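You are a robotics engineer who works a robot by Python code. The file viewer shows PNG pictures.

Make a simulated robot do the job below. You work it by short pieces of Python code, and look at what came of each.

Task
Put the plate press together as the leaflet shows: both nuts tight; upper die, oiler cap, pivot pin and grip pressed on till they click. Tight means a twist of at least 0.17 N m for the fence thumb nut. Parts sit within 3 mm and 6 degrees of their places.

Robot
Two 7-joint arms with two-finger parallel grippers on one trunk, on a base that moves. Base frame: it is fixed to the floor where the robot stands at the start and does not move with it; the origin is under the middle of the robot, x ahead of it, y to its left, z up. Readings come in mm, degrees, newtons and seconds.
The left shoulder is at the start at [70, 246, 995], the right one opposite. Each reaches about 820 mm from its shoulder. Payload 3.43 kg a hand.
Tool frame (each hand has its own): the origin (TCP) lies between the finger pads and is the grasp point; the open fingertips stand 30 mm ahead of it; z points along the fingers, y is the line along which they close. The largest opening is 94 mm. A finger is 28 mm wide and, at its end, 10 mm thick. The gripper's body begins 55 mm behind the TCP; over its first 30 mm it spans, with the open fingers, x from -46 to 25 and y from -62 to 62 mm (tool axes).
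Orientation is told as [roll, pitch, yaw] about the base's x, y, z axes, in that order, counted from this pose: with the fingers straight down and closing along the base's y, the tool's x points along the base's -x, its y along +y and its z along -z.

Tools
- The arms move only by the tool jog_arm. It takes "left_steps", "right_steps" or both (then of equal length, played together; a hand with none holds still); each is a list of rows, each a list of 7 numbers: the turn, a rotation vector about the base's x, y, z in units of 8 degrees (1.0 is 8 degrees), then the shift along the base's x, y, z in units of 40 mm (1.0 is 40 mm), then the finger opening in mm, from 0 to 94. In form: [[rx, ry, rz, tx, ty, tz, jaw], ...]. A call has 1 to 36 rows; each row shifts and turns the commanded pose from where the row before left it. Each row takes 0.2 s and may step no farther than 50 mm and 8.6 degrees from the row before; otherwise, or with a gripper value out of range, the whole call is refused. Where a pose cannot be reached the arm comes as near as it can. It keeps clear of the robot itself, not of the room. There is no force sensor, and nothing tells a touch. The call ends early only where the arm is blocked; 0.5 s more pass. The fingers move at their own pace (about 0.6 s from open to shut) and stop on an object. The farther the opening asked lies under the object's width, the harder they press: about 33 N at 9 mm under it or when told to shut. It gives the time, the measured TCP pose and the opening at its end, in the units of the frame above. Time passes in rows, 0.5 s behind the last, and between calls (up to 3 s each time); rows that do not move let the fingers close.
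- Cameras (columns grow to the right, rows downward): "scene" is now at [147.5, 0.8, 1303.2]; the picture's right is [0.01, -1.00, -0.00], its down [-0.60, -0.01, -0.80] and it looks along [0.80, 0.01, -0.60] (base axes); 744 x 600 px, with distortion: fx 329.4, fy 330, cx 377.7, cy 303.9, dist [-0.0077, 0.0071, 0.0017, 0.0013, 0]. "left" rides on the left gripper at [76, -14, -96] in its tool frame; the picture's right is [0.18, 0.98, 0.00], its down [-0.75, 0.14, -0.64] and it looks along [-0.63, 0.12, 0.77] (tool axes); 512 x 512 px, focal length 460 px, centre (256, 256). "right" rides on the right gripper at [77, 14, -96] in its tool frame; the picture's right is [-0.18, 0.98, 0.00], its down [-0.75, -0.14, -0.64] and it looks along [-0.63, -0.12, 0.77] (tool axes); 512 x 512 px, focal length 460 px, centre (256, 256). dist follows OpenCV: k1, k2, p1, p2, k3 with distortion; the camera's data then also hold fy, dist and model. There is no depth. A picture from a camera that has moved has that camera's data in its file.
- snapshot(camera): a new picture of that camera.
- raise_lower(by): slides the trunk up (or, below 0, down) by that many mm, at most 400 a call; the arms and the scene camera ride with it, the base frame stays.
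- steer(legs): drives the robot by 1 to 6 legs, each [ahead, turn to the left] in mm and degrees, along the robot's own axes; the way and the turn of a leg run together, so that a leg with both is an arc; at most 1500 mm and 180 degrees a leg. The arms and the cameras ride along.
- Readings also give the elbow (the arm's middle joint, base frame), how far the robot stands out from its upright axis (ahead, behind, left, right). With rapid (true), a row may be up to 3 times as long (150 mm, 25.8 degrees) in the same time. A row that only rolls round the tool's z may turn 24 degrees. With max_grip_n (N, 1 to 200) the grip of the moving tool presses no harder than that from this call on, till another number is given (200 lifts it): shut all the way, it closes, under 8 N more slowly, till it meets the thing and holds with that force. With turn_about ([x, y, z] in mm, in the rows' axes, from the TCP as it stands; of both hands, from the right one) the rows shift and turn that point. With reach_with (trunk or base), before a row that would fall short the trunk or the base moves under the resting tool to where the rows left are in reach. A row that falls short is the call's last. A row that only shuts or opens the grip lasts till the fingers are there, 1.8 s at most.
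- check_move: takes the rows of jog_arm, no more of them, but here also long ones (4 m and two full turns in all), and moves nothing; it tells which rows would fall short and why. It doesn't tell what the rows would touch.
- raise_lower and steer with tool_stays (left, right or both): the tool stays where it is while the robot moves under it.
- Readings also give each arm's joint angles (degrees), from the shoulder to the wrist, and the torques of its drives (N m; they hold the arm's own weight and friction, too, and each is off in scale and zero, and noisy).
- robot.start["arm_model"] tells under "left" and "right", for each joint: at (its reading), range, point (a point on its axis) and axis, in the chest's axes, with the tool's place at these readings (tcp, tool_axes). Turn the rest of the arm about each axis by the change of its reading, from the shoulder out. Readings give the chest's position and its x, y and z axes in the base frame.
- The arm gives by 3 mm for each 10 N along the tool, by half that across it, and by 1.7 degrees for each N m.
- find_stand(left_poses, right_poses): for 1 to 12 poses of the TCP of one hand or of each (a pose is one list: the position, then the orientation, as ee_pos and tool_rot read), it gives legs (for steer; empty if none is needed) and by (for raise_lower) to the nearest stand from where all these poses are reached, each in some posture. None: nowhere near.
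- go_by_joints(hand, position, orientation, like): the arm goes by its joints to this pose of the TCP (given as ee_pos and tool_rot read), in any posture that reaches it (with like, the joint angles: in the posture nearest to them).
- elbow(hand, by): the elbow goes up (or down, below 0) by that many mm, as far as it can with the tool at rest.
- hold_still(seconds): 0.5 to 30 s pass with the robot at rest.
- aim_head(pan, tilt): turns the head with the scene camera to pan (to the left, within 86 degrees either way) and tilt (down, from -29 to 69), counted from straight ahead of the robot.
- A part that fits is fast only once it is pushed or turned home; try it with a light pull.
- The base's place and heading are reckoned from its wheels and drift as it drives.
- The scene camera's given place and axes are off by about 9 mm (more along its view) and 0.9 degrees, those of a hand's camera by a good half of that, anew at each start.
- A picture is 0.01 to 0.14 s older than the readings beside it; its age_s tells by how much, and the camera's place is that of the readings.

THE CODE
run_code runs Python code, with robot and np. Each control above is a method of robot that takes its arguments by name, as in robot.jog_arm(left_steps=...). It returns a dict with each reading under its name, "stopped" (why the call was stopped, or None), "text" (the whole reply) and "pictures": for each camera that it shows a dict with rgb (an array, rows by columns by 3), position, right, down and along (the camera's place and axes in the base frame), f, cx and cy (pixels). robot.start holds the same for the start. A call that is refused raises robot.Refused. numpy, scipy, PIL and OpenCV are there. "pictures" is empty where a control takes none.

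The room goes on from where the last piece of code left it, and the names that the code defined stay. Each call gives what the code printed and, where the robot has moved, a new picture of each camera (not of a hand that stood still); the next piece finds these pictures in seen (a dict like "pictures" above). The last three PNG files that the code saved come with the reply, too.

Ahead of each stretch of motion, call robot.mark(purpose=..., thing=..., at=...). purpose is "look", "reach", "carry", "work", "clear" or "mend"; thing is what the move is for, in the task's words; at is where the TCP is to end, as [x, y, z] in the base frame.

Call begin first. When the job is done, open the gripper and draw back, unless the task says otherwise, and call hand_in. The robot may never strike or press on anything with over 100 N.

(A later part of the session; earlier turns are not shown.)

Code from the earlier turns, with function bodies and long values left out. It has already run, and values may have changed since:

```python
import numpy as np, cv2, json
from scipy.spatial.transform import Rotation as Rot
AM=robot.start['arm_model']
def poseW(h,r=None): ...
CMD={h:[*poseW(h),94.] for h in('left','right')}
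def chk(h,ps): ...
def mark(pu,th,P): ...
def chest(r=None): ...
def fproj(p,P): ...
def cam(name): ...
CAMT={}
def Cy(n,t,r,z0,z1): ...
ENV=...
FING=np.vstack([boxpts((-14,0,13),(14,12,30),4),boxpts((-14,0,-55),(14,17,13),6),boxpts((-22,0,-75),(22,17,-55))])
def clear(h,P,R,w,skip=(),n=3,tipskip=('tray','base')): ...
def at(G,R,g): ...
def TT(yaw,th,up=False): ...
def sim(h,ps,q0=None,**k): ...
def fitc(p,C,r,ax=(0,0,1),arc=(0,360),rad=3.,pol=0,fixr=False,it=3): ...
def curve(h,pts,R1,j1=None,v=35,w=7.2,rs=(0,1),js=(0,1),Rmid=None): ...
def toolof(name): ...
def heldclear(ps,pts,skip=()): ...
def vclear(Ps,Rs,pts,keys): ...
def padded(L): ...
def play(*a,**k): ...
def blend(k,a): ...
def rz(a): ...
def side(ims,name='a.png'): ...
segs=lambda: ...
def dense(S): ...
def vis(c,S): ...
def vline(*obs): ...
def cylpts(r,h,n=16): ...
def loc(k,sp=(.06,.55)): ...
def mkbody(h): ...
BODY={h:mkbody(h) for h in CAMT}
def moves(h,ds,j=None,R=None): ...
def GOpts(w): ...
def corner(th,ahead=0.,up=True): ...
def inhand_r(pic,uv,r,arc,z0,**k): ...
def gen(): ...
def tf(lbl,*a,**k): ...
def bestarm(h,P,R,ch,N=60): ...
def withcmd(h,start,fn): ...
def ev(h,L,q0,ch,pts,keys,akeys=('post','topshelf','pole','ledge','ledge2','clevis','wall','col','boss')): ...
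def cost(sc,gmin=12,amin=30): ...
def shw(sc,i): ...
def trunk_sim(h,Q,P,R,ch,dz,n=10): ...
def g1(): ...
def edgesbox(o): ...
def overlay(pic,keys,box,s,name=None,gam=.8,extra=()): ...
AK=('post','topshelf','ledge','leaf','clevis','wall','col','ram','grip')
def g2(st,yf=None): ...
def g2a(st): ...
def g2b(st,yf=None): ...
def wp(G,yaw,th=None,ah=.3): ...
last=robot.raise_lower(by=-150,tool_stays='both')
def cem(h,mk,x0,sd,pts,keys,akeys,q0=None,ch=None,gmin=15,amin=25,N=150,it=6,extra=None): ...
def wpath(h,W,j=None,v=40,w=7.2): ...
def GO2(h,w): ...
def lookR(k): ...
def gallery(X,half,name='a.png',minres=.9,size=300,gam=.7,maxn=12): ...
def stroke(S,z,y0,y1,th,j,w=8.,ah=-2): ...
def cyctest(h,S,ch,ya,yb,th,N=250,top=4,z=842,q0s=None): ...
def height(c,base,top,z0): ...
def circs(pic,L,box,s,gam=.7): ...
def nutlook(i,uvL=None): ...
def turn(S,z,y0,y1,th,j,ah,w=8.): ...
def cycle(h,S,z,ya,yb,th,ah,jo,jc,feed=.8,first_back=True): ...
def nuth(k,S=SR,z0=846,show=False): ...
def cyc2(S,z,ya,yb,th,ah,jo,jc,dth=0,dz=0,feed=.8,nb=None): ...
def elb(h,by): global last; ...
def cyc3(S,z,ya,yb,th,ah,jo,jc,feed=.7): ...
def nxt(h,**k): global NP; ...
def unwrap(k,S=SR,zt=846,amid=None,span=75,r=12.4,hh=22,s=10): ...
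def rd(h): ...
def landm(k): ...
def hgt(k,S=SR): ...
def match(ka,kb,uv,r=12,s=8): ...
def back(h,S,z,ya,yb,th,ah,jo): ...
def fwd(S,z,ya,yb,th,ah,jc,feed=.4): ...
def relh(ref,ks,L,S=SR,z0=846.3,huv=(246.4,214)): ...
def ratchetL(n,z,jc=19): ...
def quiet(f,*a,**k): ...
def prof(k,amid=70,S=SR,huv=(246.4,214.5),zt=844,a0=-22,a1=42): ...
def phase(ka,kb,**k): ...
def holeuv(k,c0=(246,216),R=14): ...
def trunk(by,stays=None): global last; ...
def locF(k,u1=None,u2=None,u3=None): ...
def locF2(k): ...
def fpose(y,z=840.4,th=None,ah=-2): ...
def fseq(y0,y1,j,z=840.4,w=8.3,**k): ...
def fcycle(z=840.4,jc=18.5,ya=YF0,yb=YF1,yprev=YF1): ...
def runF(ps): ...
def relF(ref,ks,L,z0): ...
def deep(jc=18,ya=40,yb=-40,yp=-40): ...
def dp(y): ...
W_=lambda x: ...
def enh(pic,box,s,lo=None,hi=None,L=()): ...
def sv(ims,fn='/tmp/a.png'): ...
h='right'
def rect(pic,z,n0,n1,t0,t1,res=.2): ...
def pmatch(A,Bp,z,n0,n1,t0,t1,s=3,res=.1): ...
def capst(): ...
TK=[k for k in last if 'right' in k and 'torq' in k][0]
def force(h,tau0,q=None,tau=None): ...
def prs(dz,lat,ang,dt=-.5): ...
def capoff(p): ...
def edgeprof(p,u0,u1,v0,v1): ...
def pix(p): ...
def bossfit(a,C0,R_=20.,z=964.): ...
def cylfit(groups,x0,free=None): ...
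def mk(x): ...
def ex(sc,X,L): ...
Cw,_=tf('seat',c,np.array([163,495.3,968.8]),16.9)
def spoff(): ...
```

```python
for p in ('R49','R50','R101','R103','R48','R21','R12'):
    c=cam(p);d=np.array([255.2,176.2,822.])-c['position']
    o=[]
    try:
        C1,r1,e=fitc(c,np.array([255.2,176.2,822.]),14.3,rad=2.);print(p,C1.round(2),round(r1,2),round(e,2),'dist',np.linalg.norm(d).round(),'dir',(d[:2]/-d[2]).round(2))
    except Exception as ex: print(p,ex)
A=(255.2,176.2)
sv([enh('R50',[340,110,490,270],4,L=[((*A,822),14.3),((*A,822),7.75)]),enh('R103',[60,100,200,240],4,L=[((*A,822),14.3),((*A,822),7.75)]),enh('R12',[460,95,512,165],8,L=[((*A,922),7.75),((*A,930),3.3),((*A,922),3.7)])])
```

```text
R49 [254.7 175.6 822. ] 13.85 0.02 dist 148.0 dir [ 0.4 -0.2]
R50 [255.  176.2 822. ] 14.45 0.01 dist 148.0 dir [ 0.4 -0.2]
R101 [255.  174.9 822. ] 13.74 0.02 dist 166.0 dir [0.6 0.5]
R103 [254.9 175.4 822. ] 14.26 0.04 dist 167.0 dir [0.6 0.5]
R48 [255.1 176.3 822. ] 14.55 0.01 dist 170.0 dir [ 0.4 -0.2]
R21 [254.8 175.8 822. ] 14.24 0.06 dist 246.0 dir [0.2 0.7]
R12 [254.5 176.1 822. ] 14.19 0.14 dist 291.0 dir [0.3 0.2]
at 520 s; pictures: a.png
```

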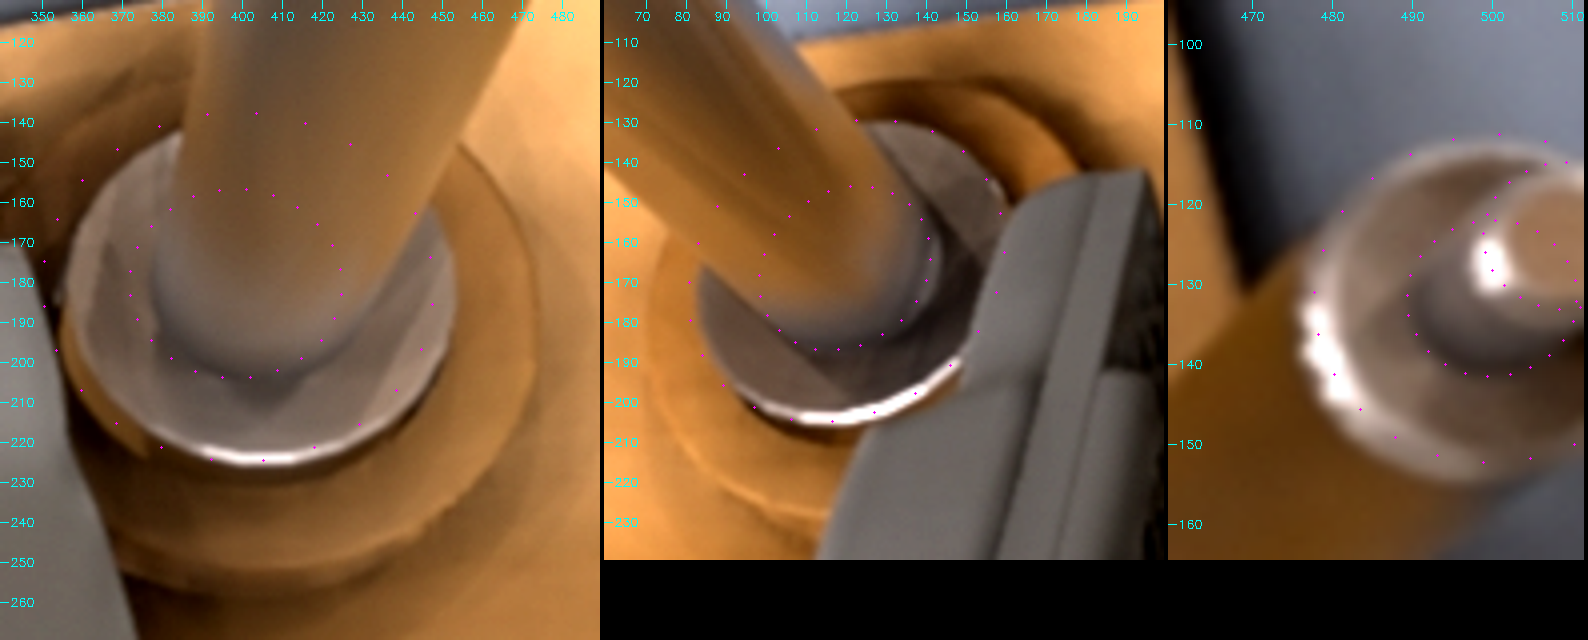

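```python
ENV['ram']=Cy(255.1,176,8,812,930);ENV['ramhead']=Cy(255.1,176,14.3,812,822)
ENV['peg1W']=Cy(122,176.3,12,812,823.5);ENV['peg2W']=Cy(122,112.3,12,812,823.5)
def Rz(a): return Rot.from_euler('z',a,degrees=True).as_matrix()
def Rx(a): return Rot.from_euler('x',a,degrees=True).as_matrix()
def Ry(a): return Rot.from_euler('y',a,degrees=True).as_matrix()
def flipR(yf,th): return Rz(yf)@Rx(180)@TT(0,th,True)
print(AM['right']['range']);Bd=BODY['right'];cm=Bd[Bd[:,0]>30];print(cm.min(0),cm.max(0),Bd.min(0),Bd.max(0));print(FING.min(0),FING.max(0))
for th in (55,60,65):
    for y in (-20,-10,0,10):
        P,R=wp((255.1,176,824),y,th,0);b_=bestarm(h,P,R,chest());print('pick',th,y,clear(h,P,R,28,('ram','ramhead','ramfoot'),3),b_[:2])
    for y in (-30,-15,0):
        R=flipR(y,th);o=[]
        for z in (1116,1037,1004):
            P=at((162.8,495.6,z),R,corner(th,0));o.append(clear(h,P,R,25,('springP','seatP'),2))
        print('place',th,y,o)
```

```text
[[-66.0, 170.0], [-23.0, 147.0], [-147.0, 147.0], [2.0, 144.0], [-164.0, 164.0], [-164.0, 164.0], [-172.0, 172.0]]
[  32.  -21. -190.] [ 95.8  35.6 -79.7] [ -47.  -49. -190.] [ 95.8  49.  -55. ]
[-22.   0. -75.] [22. 17. 30.]
pick 55 -20 [(25.5, 'bench*'), (27.5, 'wpeg'), (33.1, 'tray')] (82, 54)
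pick 55 -10 [(25.5, 'bench*'), (33.1, 'tray'), (36.0, 'peg1W')] (72, 53)
pick 55 0 [(25.5, 'bench*'), (33.1, 'tray'), (36.9, 'peg1W')] (78, 44)
pick 55 10 [(25.5, 'bench*'), (33.1, 'tray'), (34.3, 'udie')] (55, 49)
place 55 -30 [[(19.2, 'boss'), (28.9, 'arm')], [(11.5, 'clevis*'), (21.8, 'boss*')], [(-2.0, 'boss*'), (-1.4, 'peg1')]]
place 55 -15 [[(19.2, 'boss'), (25.5, 'clevis*')], [(11.9, 'clevis*'), (21.8, 'boss*')], [(-2.0, 'boss*'), (-1.3, 'peg1')]]
place 55 0 [[(18.4, 'clevis*'), (19.2, 'boss')], [(11.6, 'clevis*'), (21.8, 'boss*')], [(-2.0, 'boss*'), (-1.0, 'arm*')]]
pick 60 -20 [(21.5, 'wpeg'), (25.3, 'tray'), (25.6, 'bench*')] (82, 45)
pick 60 -10 [(25.3, 'tray'), (25.6, 'bench*'), (27.3, 'peg1W')] (95, 33)
pick 60 0 [(25.3, 'tray'), (25.6, 'bench*'), (28.1, 'peg1W')] (64, 55)
pick 60 10 [(25.3, 'tray'), (25.6, 'bench*'), (26.0, 'grip')] (56, 40)
place 60 -30 [[(32.1, 'boss'), (33.5, 'clevis*')], [(12.5, 'clevis*'), (26.5, 'boss*')], [(-0.7, 'boss*'), (-0.7, 'peg1')]]
place 60 -15 [[(28.4, 'clevis*'), (32.1, 'boss')], [(12.6, 'clevis*'), (26.5, 'boss*')], [(-0.7, 'boss*'), (1.7, 'arm*')]]
place 60 0 [[(22.0, 'clevis*'), (32.1, 'boss')], [(11.6, 'clevis*'), (26.5, 'boss*')], [(-0.7, 'boss*'), (0.2, 'arm*')]]
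pick 65 -20 [(16.7, 'wpeg'), (17.5, 'tray'), (24.5, 'ldie')] (79, 55)
pick 65 -10 [(17.5, 'tray'), (18.1, 'peg1W'), (25.7, 'bench*')] (74, 47)
pick 65 0 [(17.5, 'tray'), (18.8, 'peg1W'), (25.7, 'bench*')] (73, 56)
pick 65 10 [(12.5, 'grip'), (17.5, 'tray'), (18.1, 'peg1W')] (73, 18)
place 65 -30 [[(35.5, 'clevis*'), (44.9, 'boss')], [(13.6, 'clevis*'), (30.8, 'boss*')], [(2.2, 'boss*'), (4.4, 'arm*')]]
place 65 -15 [[(31.0, 'clevis*'), (44.9, 'boss')], [(13.3, 'clevis*'), (30.8, 'boss*')], [(2.2, 'boss*'), (4.0, 'arm*')]]
place 65 0 [[(25.3, 'clevis*'), (44.9, 'boss')], [(11.6, 'clevis*'), (30.8, 'boss*')], [(2.2, 'boss*'), (2.9, 'arm*')]]
at 520 s; pictures: none, as the robot has not moved
```

```python
THR=64;YP=-8
P0,R0,_=CMD[h]
rel=[(P0+[0,.3,1.8],R0,16.),(P0+[0,.3,2.2],R0,31.),(P0+[-1,.5,14],R0,32.),(P0+[-5,1,27],R0,32.)]
Pg,Rg=wp((255.1,176,824.3),YP,THR,0);zt=Rg[:,2]
keys=['col','arm','boss','clevis','oiler','lever','grip','pin','springP','seatW','peg1W','ldie','wpeg']
pts=GO2(h,34)
def mk(x): return withcmd(h,rel[-1],lambda:curve(h,[P0+[-45,3,32],(x[0],x[1],x[2]),(x[3],x[4],x[5]),Pg-zt*x[8]+[0,0,8],Pg-zt*32],Rg,34,rs=(x[6],x[7])))
def ex(sc,X,L):
    PS,RS=padded([l[2:] for l in L]);return 2*np.maximum(0,20-vclear(PS,RS,pts,keys))
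ps=cem(h,mk,[90,420,1025,130,250,950,.3,.92,70],[10,15,10,15,30,15,.1,.03,5],pts,keys,AK,gmin=4,amin=35,N=80,it=5,extra=ex)
qp=sim(h,rel[2:]+ps+[(Pg-zt*16,Rg,32),(Pg,Rg,30)],skip=('ram','ramhead','springP'));sim(h,ps[1:],skip=('ram','ramhead'))
print([p[0].round().tolist() for p in ps]);ps_reach=ps
```

```text
15.0 [92.9, 399.5, 1035.6, 124.2, 243.8, 942.1, 0.4, 1.0, 67.5] {'err': 0, 'mg': 12, 'step': 11, 'arm': 60, 'grip': 8, 'n': 15, 'body': 0, 'q': [50, 58, 87, 98, -38, 49, 98]}
 arm [(38, 'lever', 18), (53, 'grip', 18), (60, 'post', 7)] grip [(4.7, 'clevis*', 0), (5.4, 'ramfoot*', 18), (19.4, 'tray', 18), (20.3, 'peg1W', 17)] arms 196 jmargin 12 end q [50, 53, 88, 89, -37, 45, 100]
 arm [(51, 'lever', 13), (60, 'post', 4), (62, 'topshelf', 4)] grip [(21.1, 'clevis*', 1), (22.1, 'peg1W', 13), (22.3, 'ramfoot*', 13), (25.0, 'col*', 5)] arms 209 jmargin 12 end q [50, 58, 87, 98, -38, 49, 98]
[[122.0, 498.0, 1050.0], [103.0, 476.0, 1048.0], [96.0, 444.0, 1043.0], [93.0, 411.0, 1038.0], [94.0, 379.0, 1029.0], [97.0, 349.0, 1016.0], [101.0, 320.0, 999.0], [108.0, 293.0, 980.0], [116.0, 267.0, 961.0], [125.0, 242.0, 941.0], [138.0, 218.0, 922.0], [157.0, 198.0, 904.0], [180.0, 186.0, 883.0], [197.0, 183.0, 870.0], [207.0, 183.0, 864.0]]
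at 520 s; pictures: none, as the robot has not moved
```

```python
g_=corner(THR,0);upT=Rg.T@np.array([0,0,1.]);e1=Rg.T@np.array([1.,0,0]);e2=Rg.T@np.array([0,1.,0])
rampts=np.array([g_+upT*(z-824.3)+rr*(np.cos(x)*e1+np.sin(x)*e2) for z,rr in ((812,14.3),(822,14.3),(860,8),(890,8),(922,8),(930,4)) for x in np.arange(6)*np.pi/3])
keysF=['col','arm','boss','clevis','oiler','lever','grip','pin','springP','ledge','leaf','tray','seatW','wall']
ptsF=np.vstack([GO2(h,16),rampts])
res={}
for yf in (0,-15):
  Rf=flipR(yf,THR);Ph=at((162.8,495.6,1121),Rf,g_)
  for sg in (1,-1):
    st=(Pg+[0,0,14],Rg,6.)
    def mkF(x):
        Rm=[Rz(YP+(yf-YP)*s+x[9]*np.sin(np.pi*s))@Ry(x[10]*np.sin(np.pi*s))@Rx(sg*180*s)@TT(0,THR,True) for s in (.25,.5,.75)]
        return withcmd(h,st,lambda:curve(h,[Pg+[-8,3,50],(x[0],x[1],x[2]),(x[3],x[4],x[5]),Ph+[x[6],x[7],x[8]],Ph],Rf,rs=(.06,x[11]),Rmid=Rm,w=8))
    def ex(sc,X,L):
        PS,RS=padded([l[1:-3] for l in L]);return 2*np.maximum(0,25-vclear(PS,RS,ptsF,keysF))
    print(yf,sg);ps=cem(h,mkF,[190,220,1000,120,380,1100,-40,-5,10,0,0,.8],[15,20,20,15,20,15,8,8,5,8,8,.04],ptsF,keysF,AK,q0=qp,gmin=4,amin=35,N=50,it=3,extra=ex);res[yf,sg]=ps
    sim(h,ps+[(Ph-[0,0,z],Rf,6) for z in (30,60,85,115)],q0=qp,skip=('ram','ramhead','ramfoot','springP','seatP','boss','arm'),w=16)
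```

```text
0 1
29.2 [201.3, 244.6, 1021.5, 97.4, 361.3, 1075.9, -51.6, -9.0, 12.1, 20.9, 10.7, 0.8] {'err': 0, 'mg': 13, 'step': 12, 'arm': 51, 'grip': 9, 'n': 28, 'body': 0, 'q': [38, 25, 95, 111, 130, -92, 125]}
 arm [(51, 'bench', 31), (51, 'post', 7), (52, 'topshelf', 7)] grip [(16.1, 'clevis*', 28), (21.3, 'peg1', 31), (29.2, 'sock1', 31), (29.8, 'base', 31)] arms 175 jmargin 13 end q [31, 20, 91, 90, 121, -96, 142]
0 -1
28.3 [180.8, 205.9, 994.9, 88.7, 395.0, 1095.0, -45.0, -13.6, 6.1, 6.6, -9.9, 0.8] {'err': 0, 'mg': 19, 'step': 11, 'arm': 77, 'grip': 9, 'n': 28, 'body': 0, 'q': [53, 24, 81, 111, -102, 107, -113]}
 arm [(51, 'bench', 31), (77, 'post', 0), (79, 'tang', 31)] grip [(16.1, 'clevis*', 28), (21.3, 'peg1', 31), (29.2, 'sock1', 31), (29.8, 'base', 31)] arms 175 jmargin 19 end q [45, 18, 75, 90, -111, 112, -101]
-15 1
123.4 [194.7, 227.2, 975.9, 105.5, 385.4, 1116.8, -45.5, -6.4, 18.1, -8.9, -4.8, 0.9] {'err': 47, 'mg': 0, 'step': 18, 'arm': 77, 'grip': 9, 'n': 26, 'body': 0, 'q': [-22, -3, 147, 130, -31, 5, 172]}
 UNREACHED 225.5 [12, 13, 14, 15, 16, 17, 18, 19, 20, 21, 22, 23, 24, 25, 26, 27, 28, 29]
 arm [(77, 'post', 0), (83, 'grip', 0), (83, 'lever', 0)] grip [(9.9, 'peg1', 29), (17.5, 'clevis*', 27), (21.7, 'sock1', 29), (29.6, 'base', 29)] arms 271 jmargin 0 end q [-12, 0, 140, 144, -59, 55, 169]
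-15 -1
29.0 [184.1, 237.6, 1034.3, 83.0, 396.7, 1112.5, -33.4, -1.7, 17.6, 6.8, -18.3, 0.8] {'err': 0, 'mg': 20, 'step': 12, 'arm': 75, 'grip': 9, 'n': 29, 'body': 0, 'q': [42, 15, 91, 103, -112, 116, -129]}
 arm [(49, 'bench', 32), (75, 'post', 7), (78, 'col', 10)] grip [(9.9, 'peg1', 32), (17.5, 'clevis*', 30), (21.7, 'sock1', 32), (24.9, 'clevis', 13)] arms 148 jmargin 20 end q [37, 10, 85, 83, -119, 121, -115]
at 520 s; pictures: none, as the robot has not moved
```

```python
rel=[(P0+[0,.3,1.8],R0,16.),(P0+[0,.3,2.2],R0,30.),(P0+[0,.5,14],R0,31.),(P0+[-4,1,27],R0,31.)]
chk(h,rel+ps_reach)
mark('clear','spring',rel[-1][0]);r=play(right=rel)
a=nxt('right');c=cam(a)
Cw2,_=tf('seat',c,Cw,16.9);Ct,rt=tf('sprtop',c,np.r_[Cw2[:2],1005.3],11.4,rad=2.)
u2=fproj(c,Cw2)[0].astype(int)
sv([enh(a,[u2[0]-70,u2[1]-60,u2[0]+70,u2[1]+80],6,0,110,L=[(Cw2,16.9),(np.r_[Cw2[:2],1005.3],11.4),(Cw2,11.4)])])
```

```text
every row is in reach
["right joints allow a turn about the tool's z of: [200.0, -250.0]"]
right P [ 156.2  496.3 1047. ] err [-0.1  0.6  1.5] rot err [ 0.1 -0.   0.2] jaw 31.1 elbow [ -15.   191.8 1214.8] q [82.0, 18.7, 92.7, 104.7, 24.4, 111.4, 52.0]
seat [163.7 495.3 968.8] 17.07 0.03 [257.1 167.3]
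sprtop [ 164.3  495.2 1005.3] 11.36 0.19 [248.2 179.9]
at 522 s; pictures: scene, right, a.png
```

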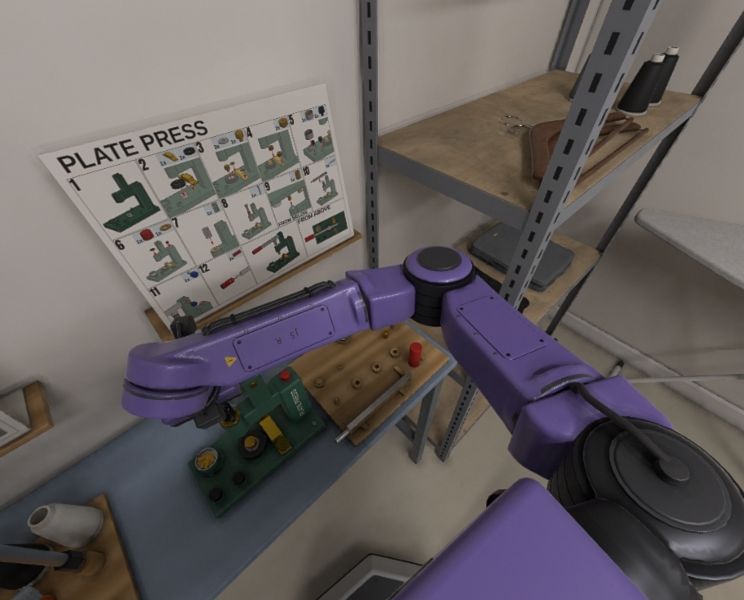

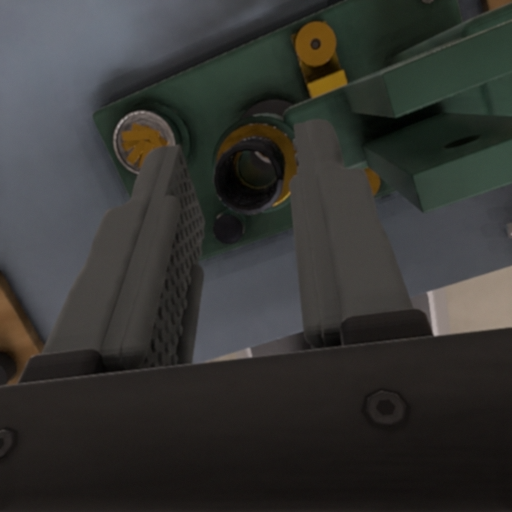

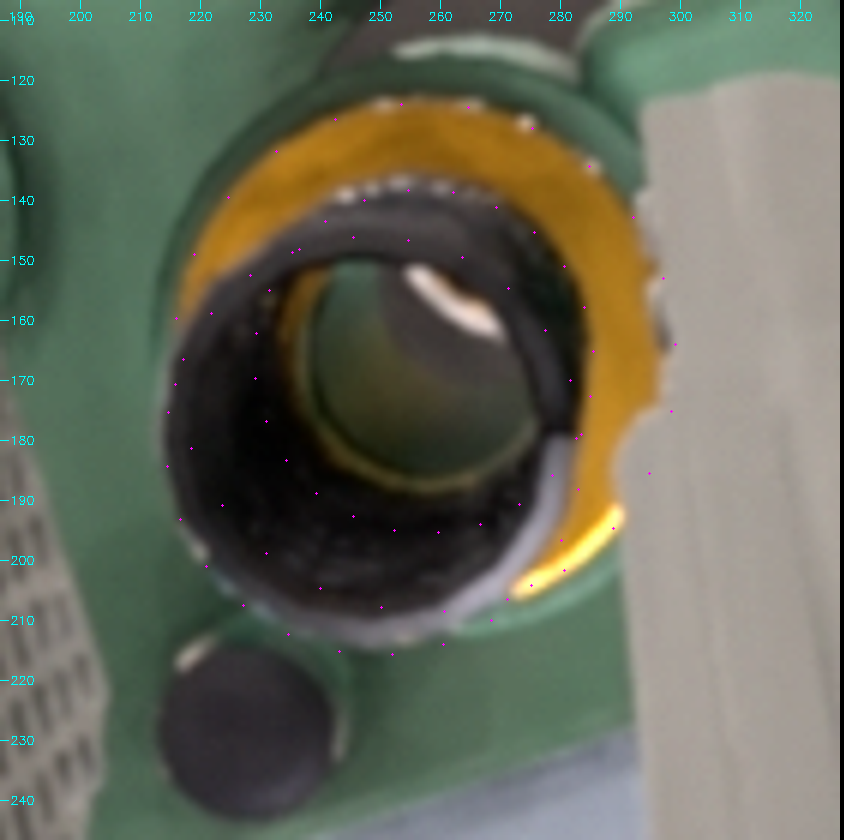

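```python
mark('reach','ram',Pg)
r=play(right=ps_reach)
a=nxt('right');c=cam(a);Pt,Rt=toolof(a)
Ch,rh=tf('head',c,np.array([255.1,176,822.]),14.3,rad=2.);print(a,'corner',Pt+Rt@g_)
u2=fproj(c,Ch)[0].astype(int)
sv([enh(a,[130,0,380,300],3,L=[(Ch,14.3),(Ch,7.75),(Ch+[0,0,30],7.75),(Ch+[0,0,60],7.75)])])
```

```text
["right joints allow a turn about the tool's z of: [110.0, -360.0]"]
right P [205.5 184.4 866.1] err [-1.2  1.5  2.4] rot err [0.1 0.3 0.4] jaw 32.9 elbow [-193.3   50.5 1138.6] q [48.7, 58.8, 88.4, 98.6, -37.8, 48.7, 96.6]
head [255.2 174.9 822. ] 14.22 0.09 [260.6 166.4]
R201 corner [225.6 180.4 839.5]
at 525 s; pictures: scene, right, a.png
```

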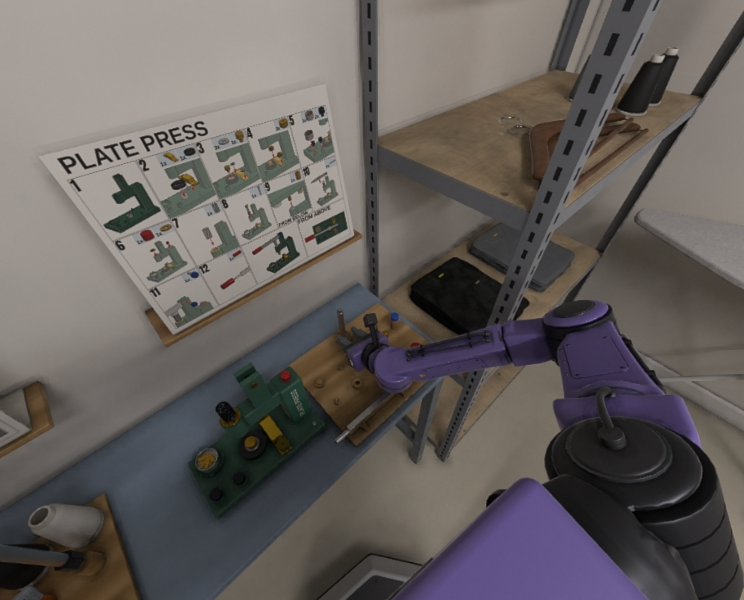

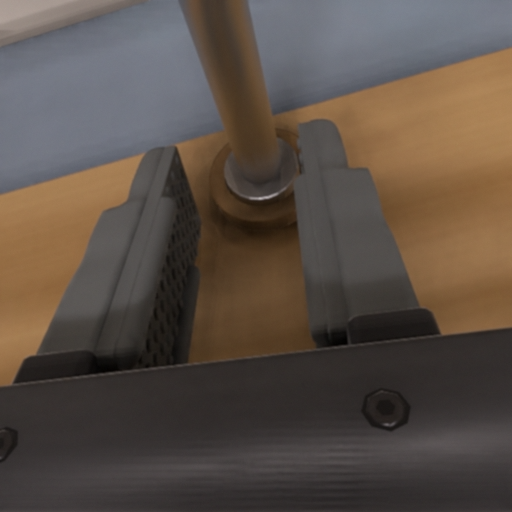

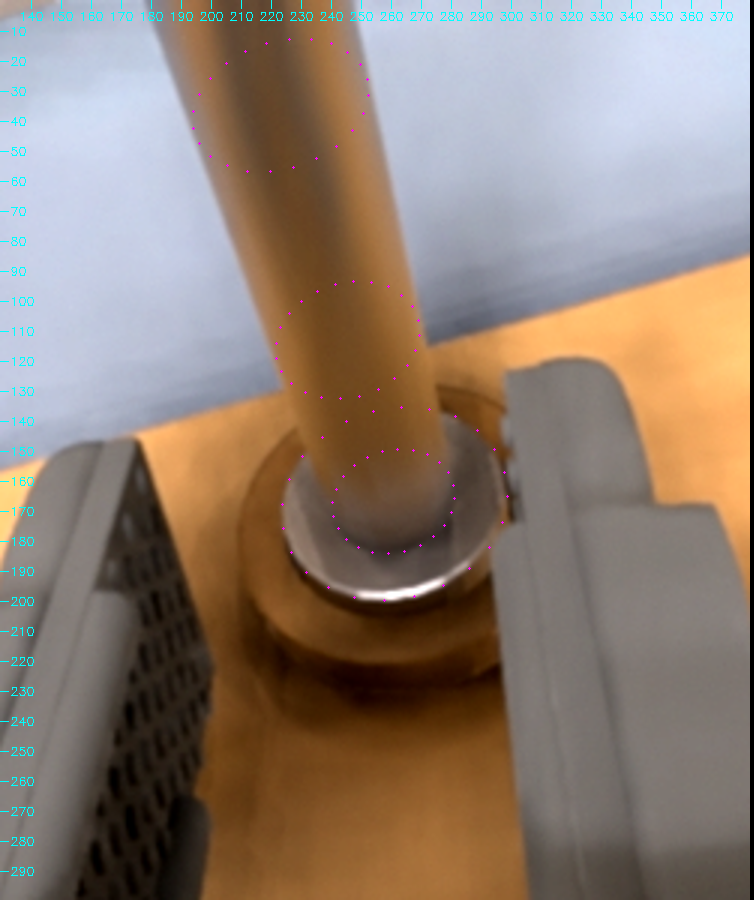

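```python
dd=np.array([28.4,-5.3,-14.3])
r=play(right=moves(h,[dd*.5,dd*.85,dd],28))
a=nxt('right');c=cam(a);Pt,Rt=toolof(a)
Ch,rh=tf('head',c,Ch,14.3,rad=2.);G=Pt+Rt@g_;print(a,'corner',G,'need',Ch-G,Rt.T@np.r_[(Ch-G)[:2],0])
sv([enh(a,[130,0,380,300],3,L=[(Ch,14.3),(Ch,7.75),(Ch+[0,0,30],7.75),(Ch+[0,0,60],7.75)])])
```

```text
["right joints allow a turn about the tool's z of: [110.0, -360.0]"]
right P [235.4 178.6 850.6] err [0.2 1.1 1.2] rot err [0.1 0.3 0.3] jaw 28.0 elbow [-172.2   61.5 1128.9] q [49.6, 53.5, 88.7, 89.5, -36.7, 44.2, 99.1]
head [254.  174.9 822. ] 14.12 0.08 [255.2 221.1]
R202 corner [254.9 174.5 824.5] need [-0.9  0.4 -2.5] [-0.4 -0.3 -0.8]
at 526 s; pictures: scene, right, a.png
```

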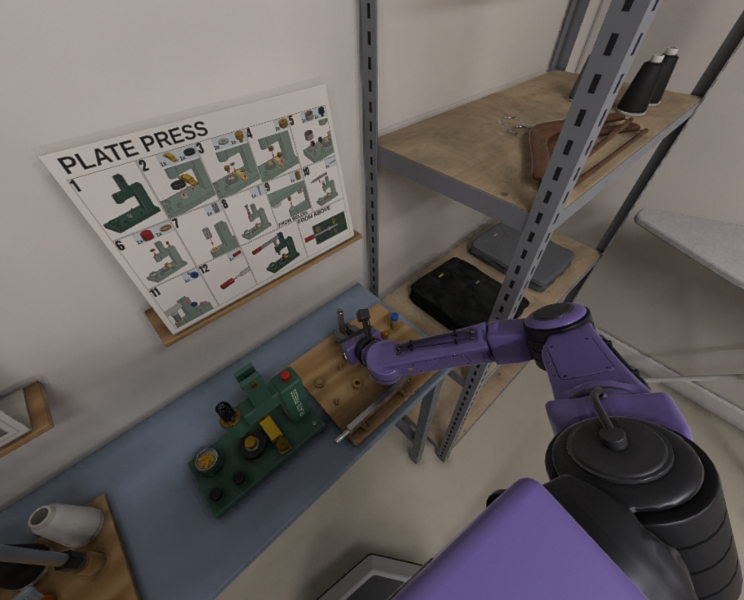

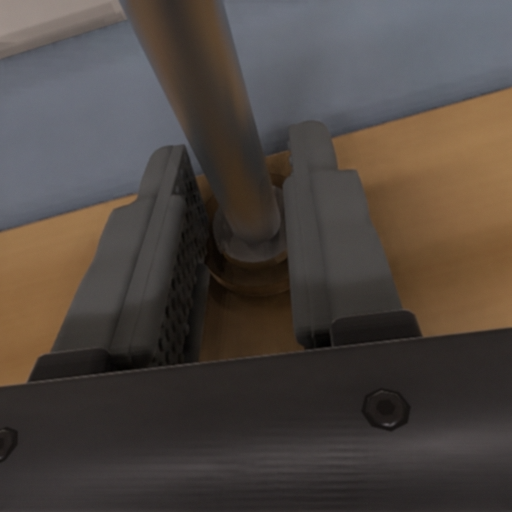

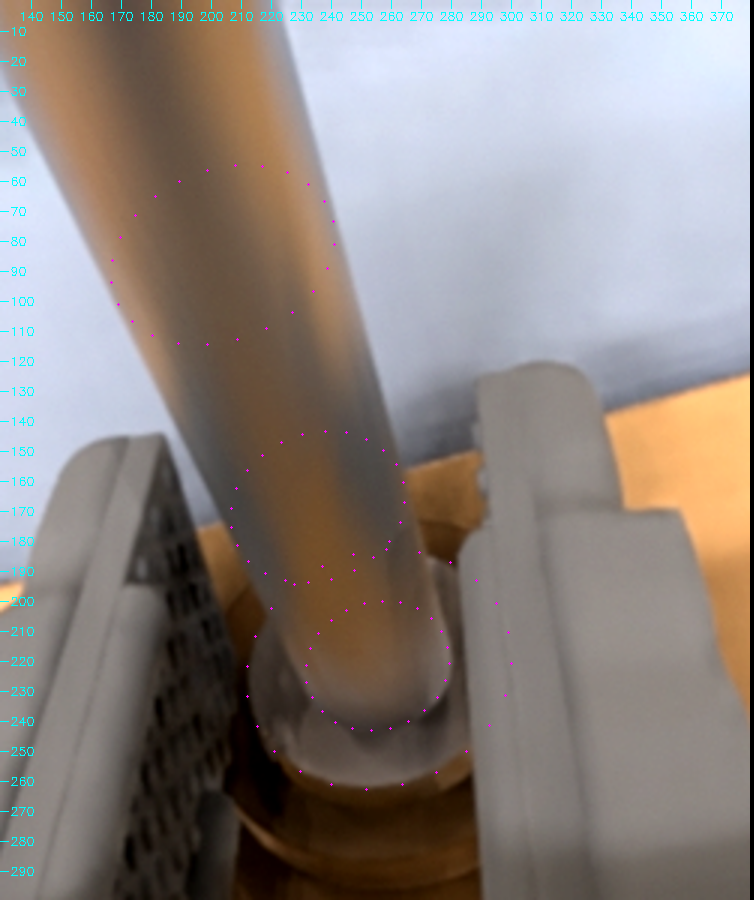

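```python
r=play(right=moves(h,[(0,.2,0)],21)+moves(h,[(0,.2,0)]*3,4))
a=nxt('right');c=cam(a);Pt,Rt=toolof(a);aram=a
def shaftfit(p,C0,ax,zs,r=7.8,fix=False):
    "fit the lateral offset of a shaft's two silhouette edges at given stations; returns offsets and radii"
    c=cam(p);im=cv2.GaussianBlur(c['rgb'].astype(np.float32),(0,0),.5);out=[]
    for z in zs:
        X=C0+ax*z;v=X-c['position'];v-=ax*(v@ax);D=np.linalg.norm(v);l=np.cross(ax,v/D);s=np.arange(-r-3.5,r+3.5,.03);pr=0
        for dz in (-1,0,1):
            uv=fproj(c,X+ax*dz+np.outer(s,l)).astype(np.float32);pr=pr+cv2.remap(im,uv[None,:,0],uv[None,:,1],cv2.INTER_CUBIC)[0]
        g=np.linalg.norm(pr[8:]-pr[:-8],axis=1);sm=s[4:-4];A=sm[np.where(sm<-r+3,g,0).argmax()];Bb=sm[np.where(sm>r-3,g,0).argmax()]
        out.append((z,round((A+Bb)/2,2),round((Bb-A)/2*np.sqrt(1-(r/D)**2),2)))
    print(p,'lat dir',l.round(2),[tuple(float(x) for x in o) for o in out]);return out
Z=np.array([0,0,1.]);shaftfit('R202',Ch,Z,[40,50,60,68]);shaftfit(a,Ch,Z,[40,50,60,68])
hh=Rt.T@(Ch-Pt);hax=Rt.T@Z;print('head underside in hand',hh,hax)
sv([enh(a,[130,0,380,300],3,L=[(Ch,14.3),(Ch,7.75),(Ch+[0,0,30],7.75),(Ch+[0,0,60],7.75)])])
```

```text
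["right joints allow a turn about the tool's z of: [110.0, -360.0]"]
right P [235.6 178.9 852.1] err [0.5 1.2 2.7] rot err [0.1 0.3 0.3] jaw 15.3 elbow [-172.2   61.5 1128.9] q [49.8, 53.5, 88.6, 89.6, -36.4, 44.4, 98.8]
R202 lat dir [-0.1  1.   0. ] [(40.0, 0.77, 8.72), (50.0, -0.02, 7.96), (60.0, -0.01, 7.98), (68.0, -0.05, 7.99)]
R203 lat dir [-0.1  1.   0. ] [(40.0, 0.92, 7.95), (50.0, 0.88, 7.93), (60.0, 0.85, 7.93), (68.0, 0.86, 7.95)]
head underside in hand [-17.8   0.8  29.4] [ 0.9 -0.  -0.4]
at 528 s; pictures: scene, right, a.png
```

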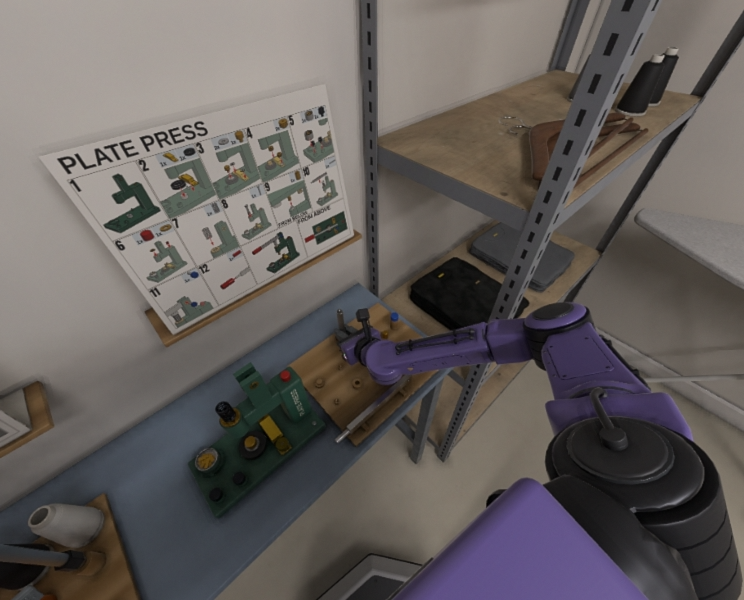

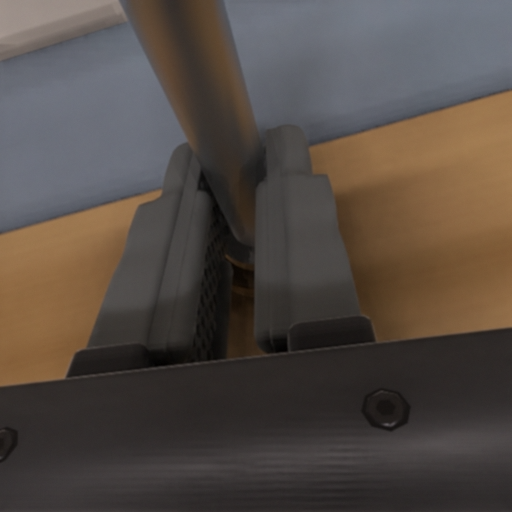

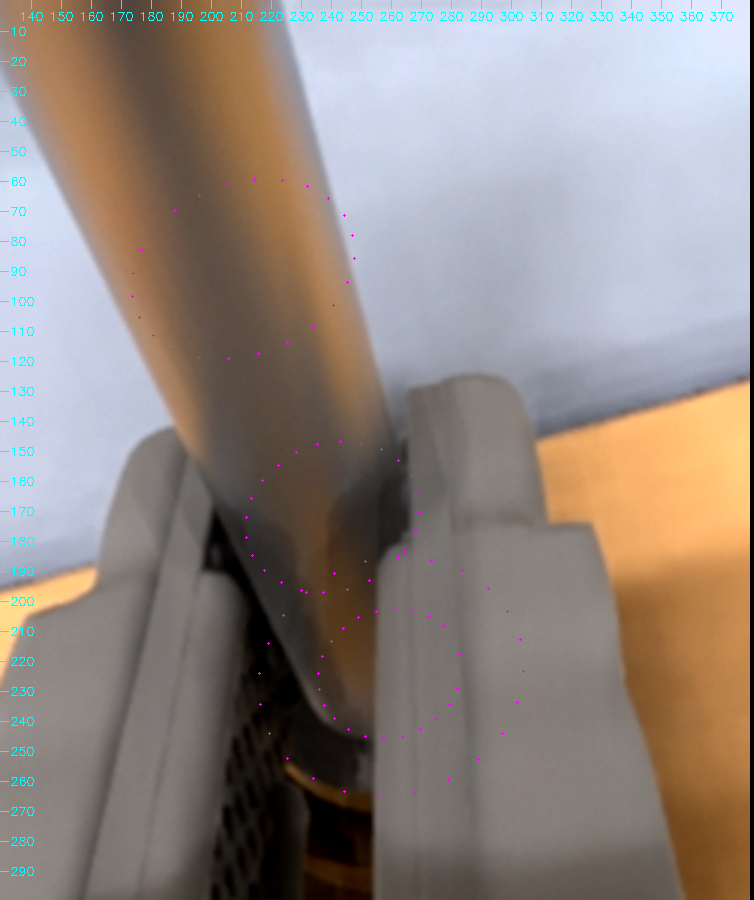

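```python
hh=np.array([-17.1,0,29.5]);P0,R0,_=CMD[h]
hax=poseW(h)[1].T@Z;print(hax,R0.T@Z)
Rf=flipR(0,THR);print('axis at end',Rf@hax)
Ph=at((162.8,495.6,1122),Rf,hh)-[.3,1,1.5]
sg=-1;yf=0;Pg=P0
st=(P0+[0,0,14],R0,4.)
ps=cem(h,mkF,[180.8,205.9,994.9,88.7,395,1095,-45,-8,8,6.6,-9.9,.8],[8,10,10,8,10,8,4,4,3,4,4,.03],ptsF,keysF,AK,gmin=4,amin=35,N=50,it=3,extra=ex)
ps=[(P0+[0,0,5],R0,4.),st]+ps
qh=sim(h,ps,skip=('ram','ramhead','ramfoot'),w=16);heldclear(ps[2:],rampts,('ram','ramhead','ramfoot'));chk(h,ps)
print(len(ps),[p[0].round().tolist() for p in ps]);print([(p[0]+p[1]@(hh+hax*108)).round().tolist() for p in ps[-8:]])
```

```text
[ 0.9 -0.  -0.4] [ 0.9  0.  -0.4]
axis at end [-0. -0. -1.]
27.0 [180.4, 212.0, 990.6, 80.0, 400.4, 1093.1, -41.5, -9.3, 5.9, 7.9, -8.8, 0.9] {'err': 0, 'mg': 18, 'step': 12, 'arm': 78, 'grip': 6, 'n': 27, 'body': 0, 'q': [51, 25, 81, 110, -102, 106, -112]}
 arm [(43, 'lever', 0), (54, 'grip', 0), (68, 'lsup1', 0)] grip [(24.1, 'tray', 0), (24.6, 'peg1W', 0), (27.4, 'clevis*', 28), (30.7, 'bench*', 0)] arms 184 jmargin 18 end q [51, 25, 82, 110, -102, 106, -112]
 held [(5.9, 'springP', 26), (27.8, 'clevis', 23), (42.9, 'seatP', 26), (45.2, 'tray', 0)]
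every row is in reach
29 [[235.0, 178.0, 854.0], [235.0, 178.0, 863.0], [228.0, 180.0, 895.0], [223.0, 183.0, 912.0], [216.0, 186.0, 928.0], [208.0, 191.0, 945.0], [200.0, 197.0, 960.0], [191.0, 203.0, 974.0], [183.0, 210.0, 987.0], [175.0, 217.0, 998.0], [166.0, 226.0, 1008.0], [157.0, 237.0, 1018.0], [147.0, 249.0, 1029.0], [137.0, 262.0, 1038.0], [128.0, 276.0, 1048.0], [118.0, 291.0, 1056.0], [109.0, 307.0, 1065.0], [101.0, 323.0, 1072.0], [94.0, 339.0, 1078.0], [88.0, 356.0, 1084.0], [83.0, 372.0, 1088.0], [81.0, 388.0, 1091.0], [80.0, 404.0, 1093.0], [82.0, 423.0, 1095.0], [85.0, 444.0, 1096.0], [90.0, 463.0, 1097.0], [110.0, 489.0, 1097.0], [132.0, 494.0, 1094.0], [143.0, 495.0, 1092.0]]
[[102.0, 430.0, 1024.0], [101.0, 436.0, 1021.0], [102.0, 445.0, 1019.0], [105.0, 455.0, 1018.0], [109.0, 463.0, 1018.0], [129.0, 489.0, 1018.0], [150.0, 494.0, 1014.0], [162.0, 495.0, 1013.0]]
at 528 s; pictures: scene
```

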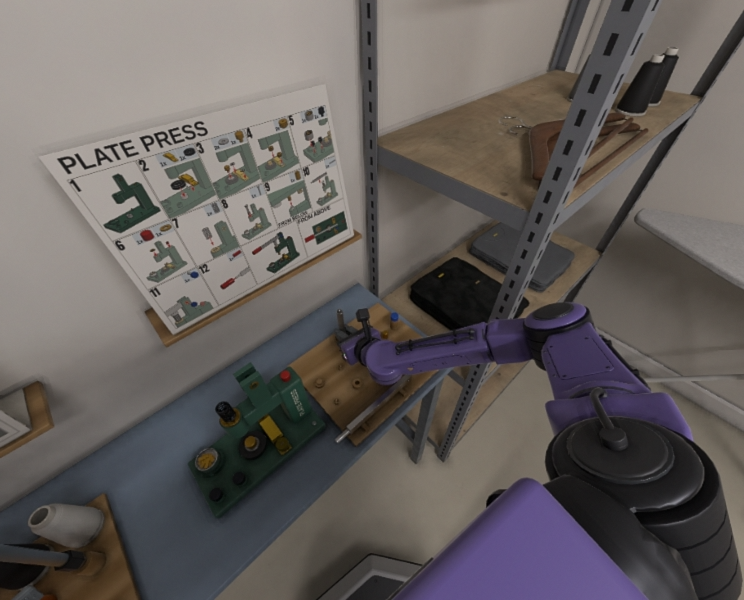

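```python
def vcam(hn,P,R):
    o,Rc_=CAMT[hn];M=R@Rc_;c0=cam('L169' if hn=='left' else 'R203');d=dict(c0);d.update(position=P+R@o,right=M[:,0],down=M[:,1],along=M[:,2]);return d
KP=np.array([[162.8,495.6,z] for z in (1030,1005,968,916,897,870)]+[[150,438,1032]])
for P_,y,t in (((110,690,1010),-75,95),((120,670,1000),-75,97),((125,650,1000),-78,95)):
    R_=TT(y,t,True);v=vcam('left',np.array(P_,float),R_);print(P_,v['position'].round(),fproj(v,KP).round().tolist(),round(460/np.linalg.norm(v['position']-KP[1]),2))
    pl=curve('left',[P_],R_,80);sim('left',pl,qo=qh)
```

```text
(110, 690, 1010) [  95.  793. 1076.] [[254.0, 29.0], [247.0, 72.0], [237.0, 128.0], [226.0, 196.0], [222.0, 217.0], [217.0, 246.0], [293.0, 21.0]] 1.47
 arm [(31, 'wpins', 3), (76, 'tpins', 3), (79, 'pole', 3)] grip [(35.7, 'pole*', 3), (40.2, 'wpins', 3), (86.6, 'tpins', 3), (93.8, 'spools*', 3)] arms 90 jmargin 21 end q [115, 44, -1, 115, 101, -94, 27]
(120, 670, 1000) [ 105.  775. 1063.] [[264.0, 30.0], [256.0, 76.0], [245.0, 136.0], [232.0, 209.0], [227.0, 232.0], [222.0, 263.0], [302.0, 24.0]] 1.58
 arm [(12, 'wpins', 4), (59, 'tpins', 4), (61, 'pole', 4)] grip [(23.7, 'wpins', 4), (38.2, 'pole', 4), (39.1, 'pole*', 3), (70.2, 'tpins', 4)] arms 77 jmargin 21 end q [109, 43, 5, 111, 103, -94, 26]
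(125, 650, 1000) [ 116.  753. 1066.] [[251.0, 20.0], [243.0, 71.0], [232.0, 136.0], [219.0, 212.0], [215.0, 236.0], [210.0, 267.0], [291.0, 11.0]] 1.71
 arm [(16, 'wpins', 5), (41, 'pole', 5), (66, 'tpins', 5)] grip [(32.3, 'wpins', 4), (39.0, 'pole', 5), (43.1, 'pole*', 2), (76.6, 'tpins', 5)] arms 63 jmargin 20 end q [109, 39, 6, 110, 103, -91, 27]
at 528 s; pictures: none, as the robot has not moved
```

```python
for i,dz in zip(range(-5,0),(2,4,6,7,7)): ps[i]=(ps[i][0]+[0,0,dz],ps[i][1],ps[i][2])
RL=TT(-75,94,True);pl=curve('left',[(85,735,1014),(112,680,1014)],RL,80,v=25)
sim('left',pl,qo=qh);chk('left',pl)
pl=[tuple(CMD['left'])]*(len(ps)-len(pl))+pl
mark('carry','ram',Ph-[0,0,84])
r=play(left=pl,right=ps)
a=nxt('right');b=nxt('left');print(a,b);Pt,Rt=toolof(a);print('tip',Pt+Rt@(hh+hax*108),'axis',Rt@hax)
shaftfit(a,Pt+Rt@hh,Rt@hax,[40,50,60,68])
```

```text
arm [(36, 'wpins', 5), (73, 'pole', 5), (83, 'tpins', 5)] grip [(39.7, 'pole*', 4), (46.2, 'wpins', 5), (93.8, 'tpins', 5), (97.3, 'spools*', 5)] arms 80 jmargin 19 end q [116, 42, -1, 116, 102, -92, 26]
every row is in reach
["left joints allow a turn about the tool's z of: [230.0, -140.0]", "right joints allow a turn about the tool's z of: [290.0, -60.0]"]
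left P [ 112.6  681.1 1010.8] err [ 0.6  1.1 -3.2] rot err [-0.4 -0.2  0. ] jaw 80.4 elbow [  17.1  949.4 1319.9] q [115.6, 42.7, -0.6, 115.4, 101.8, -91.6, 25.8]
right P [ 145.1  494.9 1101.4] err [1.6 0.3 2.2] rot err [-0.  -0.1 -0.4] jaw 15.3 elbow [ -84.9  171.  1085.6] q [53.4, 24.6, 81.3, 111.5, -101.1, 107.3, -114.3]
R204 L205
tip [ 162.6  494.4 1020.7] axis [-0. -0. -1.]
R204 lat dir [-0.2 -1.   0. ] [(40.0, -1.49, 6.29), (50.0, 0.71, 9.05), (60.0, 0.02, 7.92), (68.0, 1.03, 8.92)]
at 534 s; pictures: scene, right, left
```

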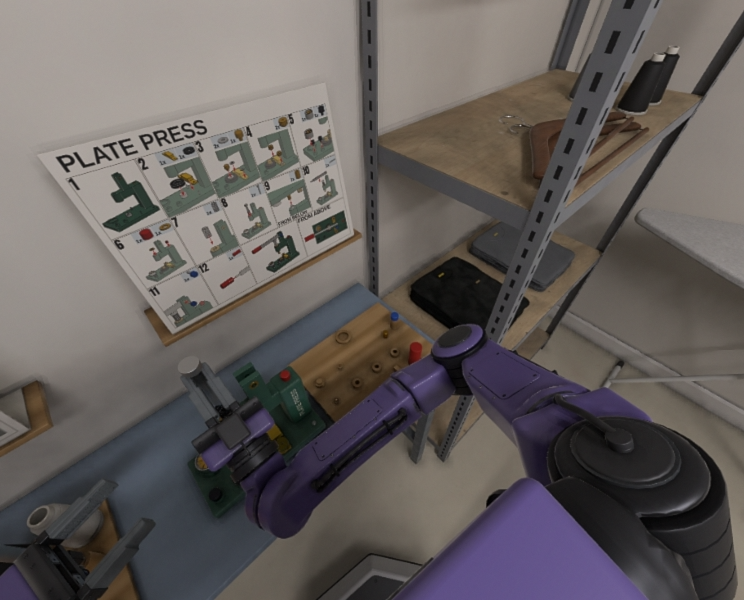

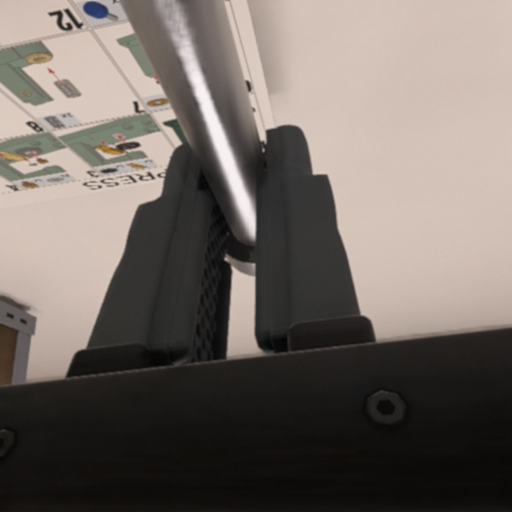

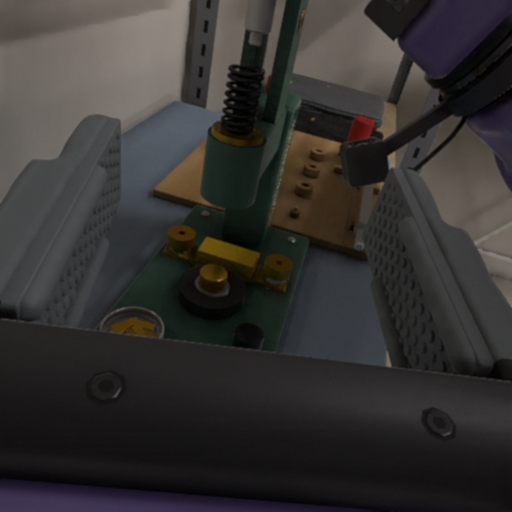

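```python
A=np.array([162.8,495.6,0])
def lview(b,box=(190,0,300,215),s=4,L=()):
    return enh(b,list(box),s,0,150,L=L)
shaftfit(b,A,Z,[925,935,945,955],r=20);shaftfit(b,A,Z,[1032,1036,1040,1044],r=7.95)
sv([lview(b,(215,0,300,150),7,L=[(A+[0,0,z],rr) for z,rr in ((1028.7,7.95),(1020.7,3.7),(1005.5,11.4),(968,16.9),(964,20))]),lview(b,(190,130,290,310),5.8,L=[(A+[0,0,z],rr) for z,rr in ((916,20),(848.5,10.7))])])
```

```text
L205 lat dir [ 1.   0.2 -0. ] [(925.0, -0.97, 20.08), (935.0, -0.98, 19.89), (945.0, -2.15, 20.91), (955.0, -0.22, 19.48)]
L205 lat dir [ 1.   0.2 -0. ] [(1032.0, -1.63, 7.51), (1036.0, -1.61, 7.83), (1040.0, -1.55, 7.83), (1044.0, -0.2, 9.18)]
at 534 s; pictures: a.png
```

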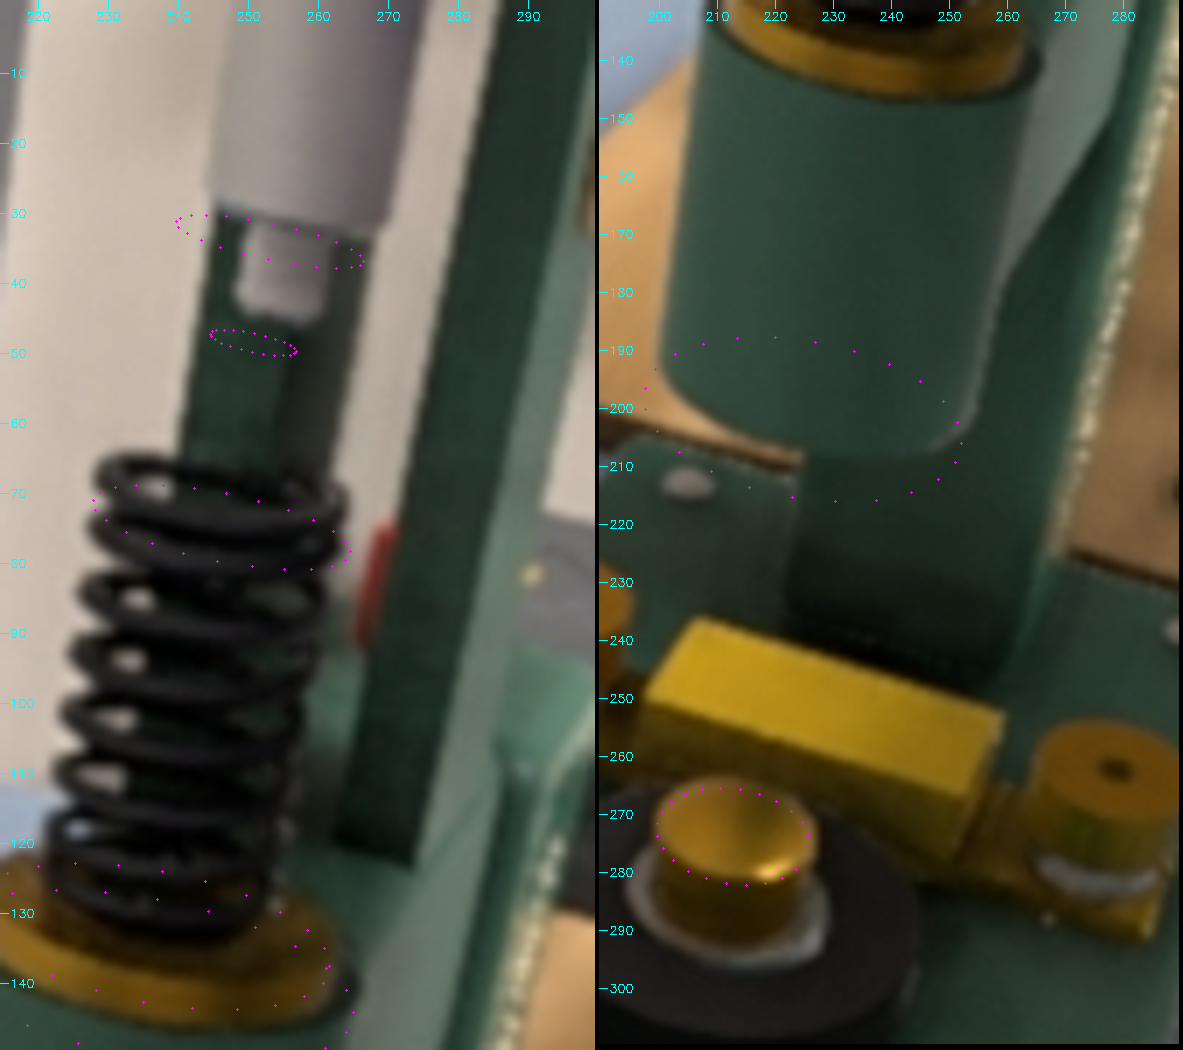

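```python
tau1=list(last[TK])
dd=np.array([1.6,.6,-21])
r=play(right=moves(h,[dd*[.7,.7,.45],dd*[1,1,.8],dd]))
def ramlook(zs=None):
    global a,b
    a=nxt('right');b=nxt('left');Pt,Rt=toolof(a);tip=Pt+Rt@(hh+hax*108);print(a,b,'tip',tip,'read',poseW(h)[0]+poseW(h)[1]@(hh+hax*108),'F',force(h,tau1))
    shaftfit(b,A,Z,zs or [1016,1024,1032,1040],r=7.95);return tip
tip=ramlook()
sv([lview(b,(215,0,300,150),6),enh(a,[0,0,512,200],1.7,0,220)])
```

```text
["right joints allow a turn about the tool's z of: [290.0, -60.0]"]
right P [ 146.3  496.2 1080.8] err [1.2 1.  2.6] rot err [ 0.  -0.  -0.3] jaw 15.3 elbow [ -89.5  179.1 1078.6] q [51.1, 23.7, 80.7, 107.6, -103.3, 107.0, -111.4]
R206 L207 tip [164.4 495.3 999.5] read [ 164.7  496.1 1001.1] F [ 0.1  1.5 -0.6]
L207 lat dir [ 1.   0.2 -0. ] [(1016.0, 0.05, 8.35), (1024.0, 0.28, 8.58), (1032.0, 0.31, 8.58), (1040.0, 0.26, 8.56)]
at 535 s; pictures: scene, right, a.png
```

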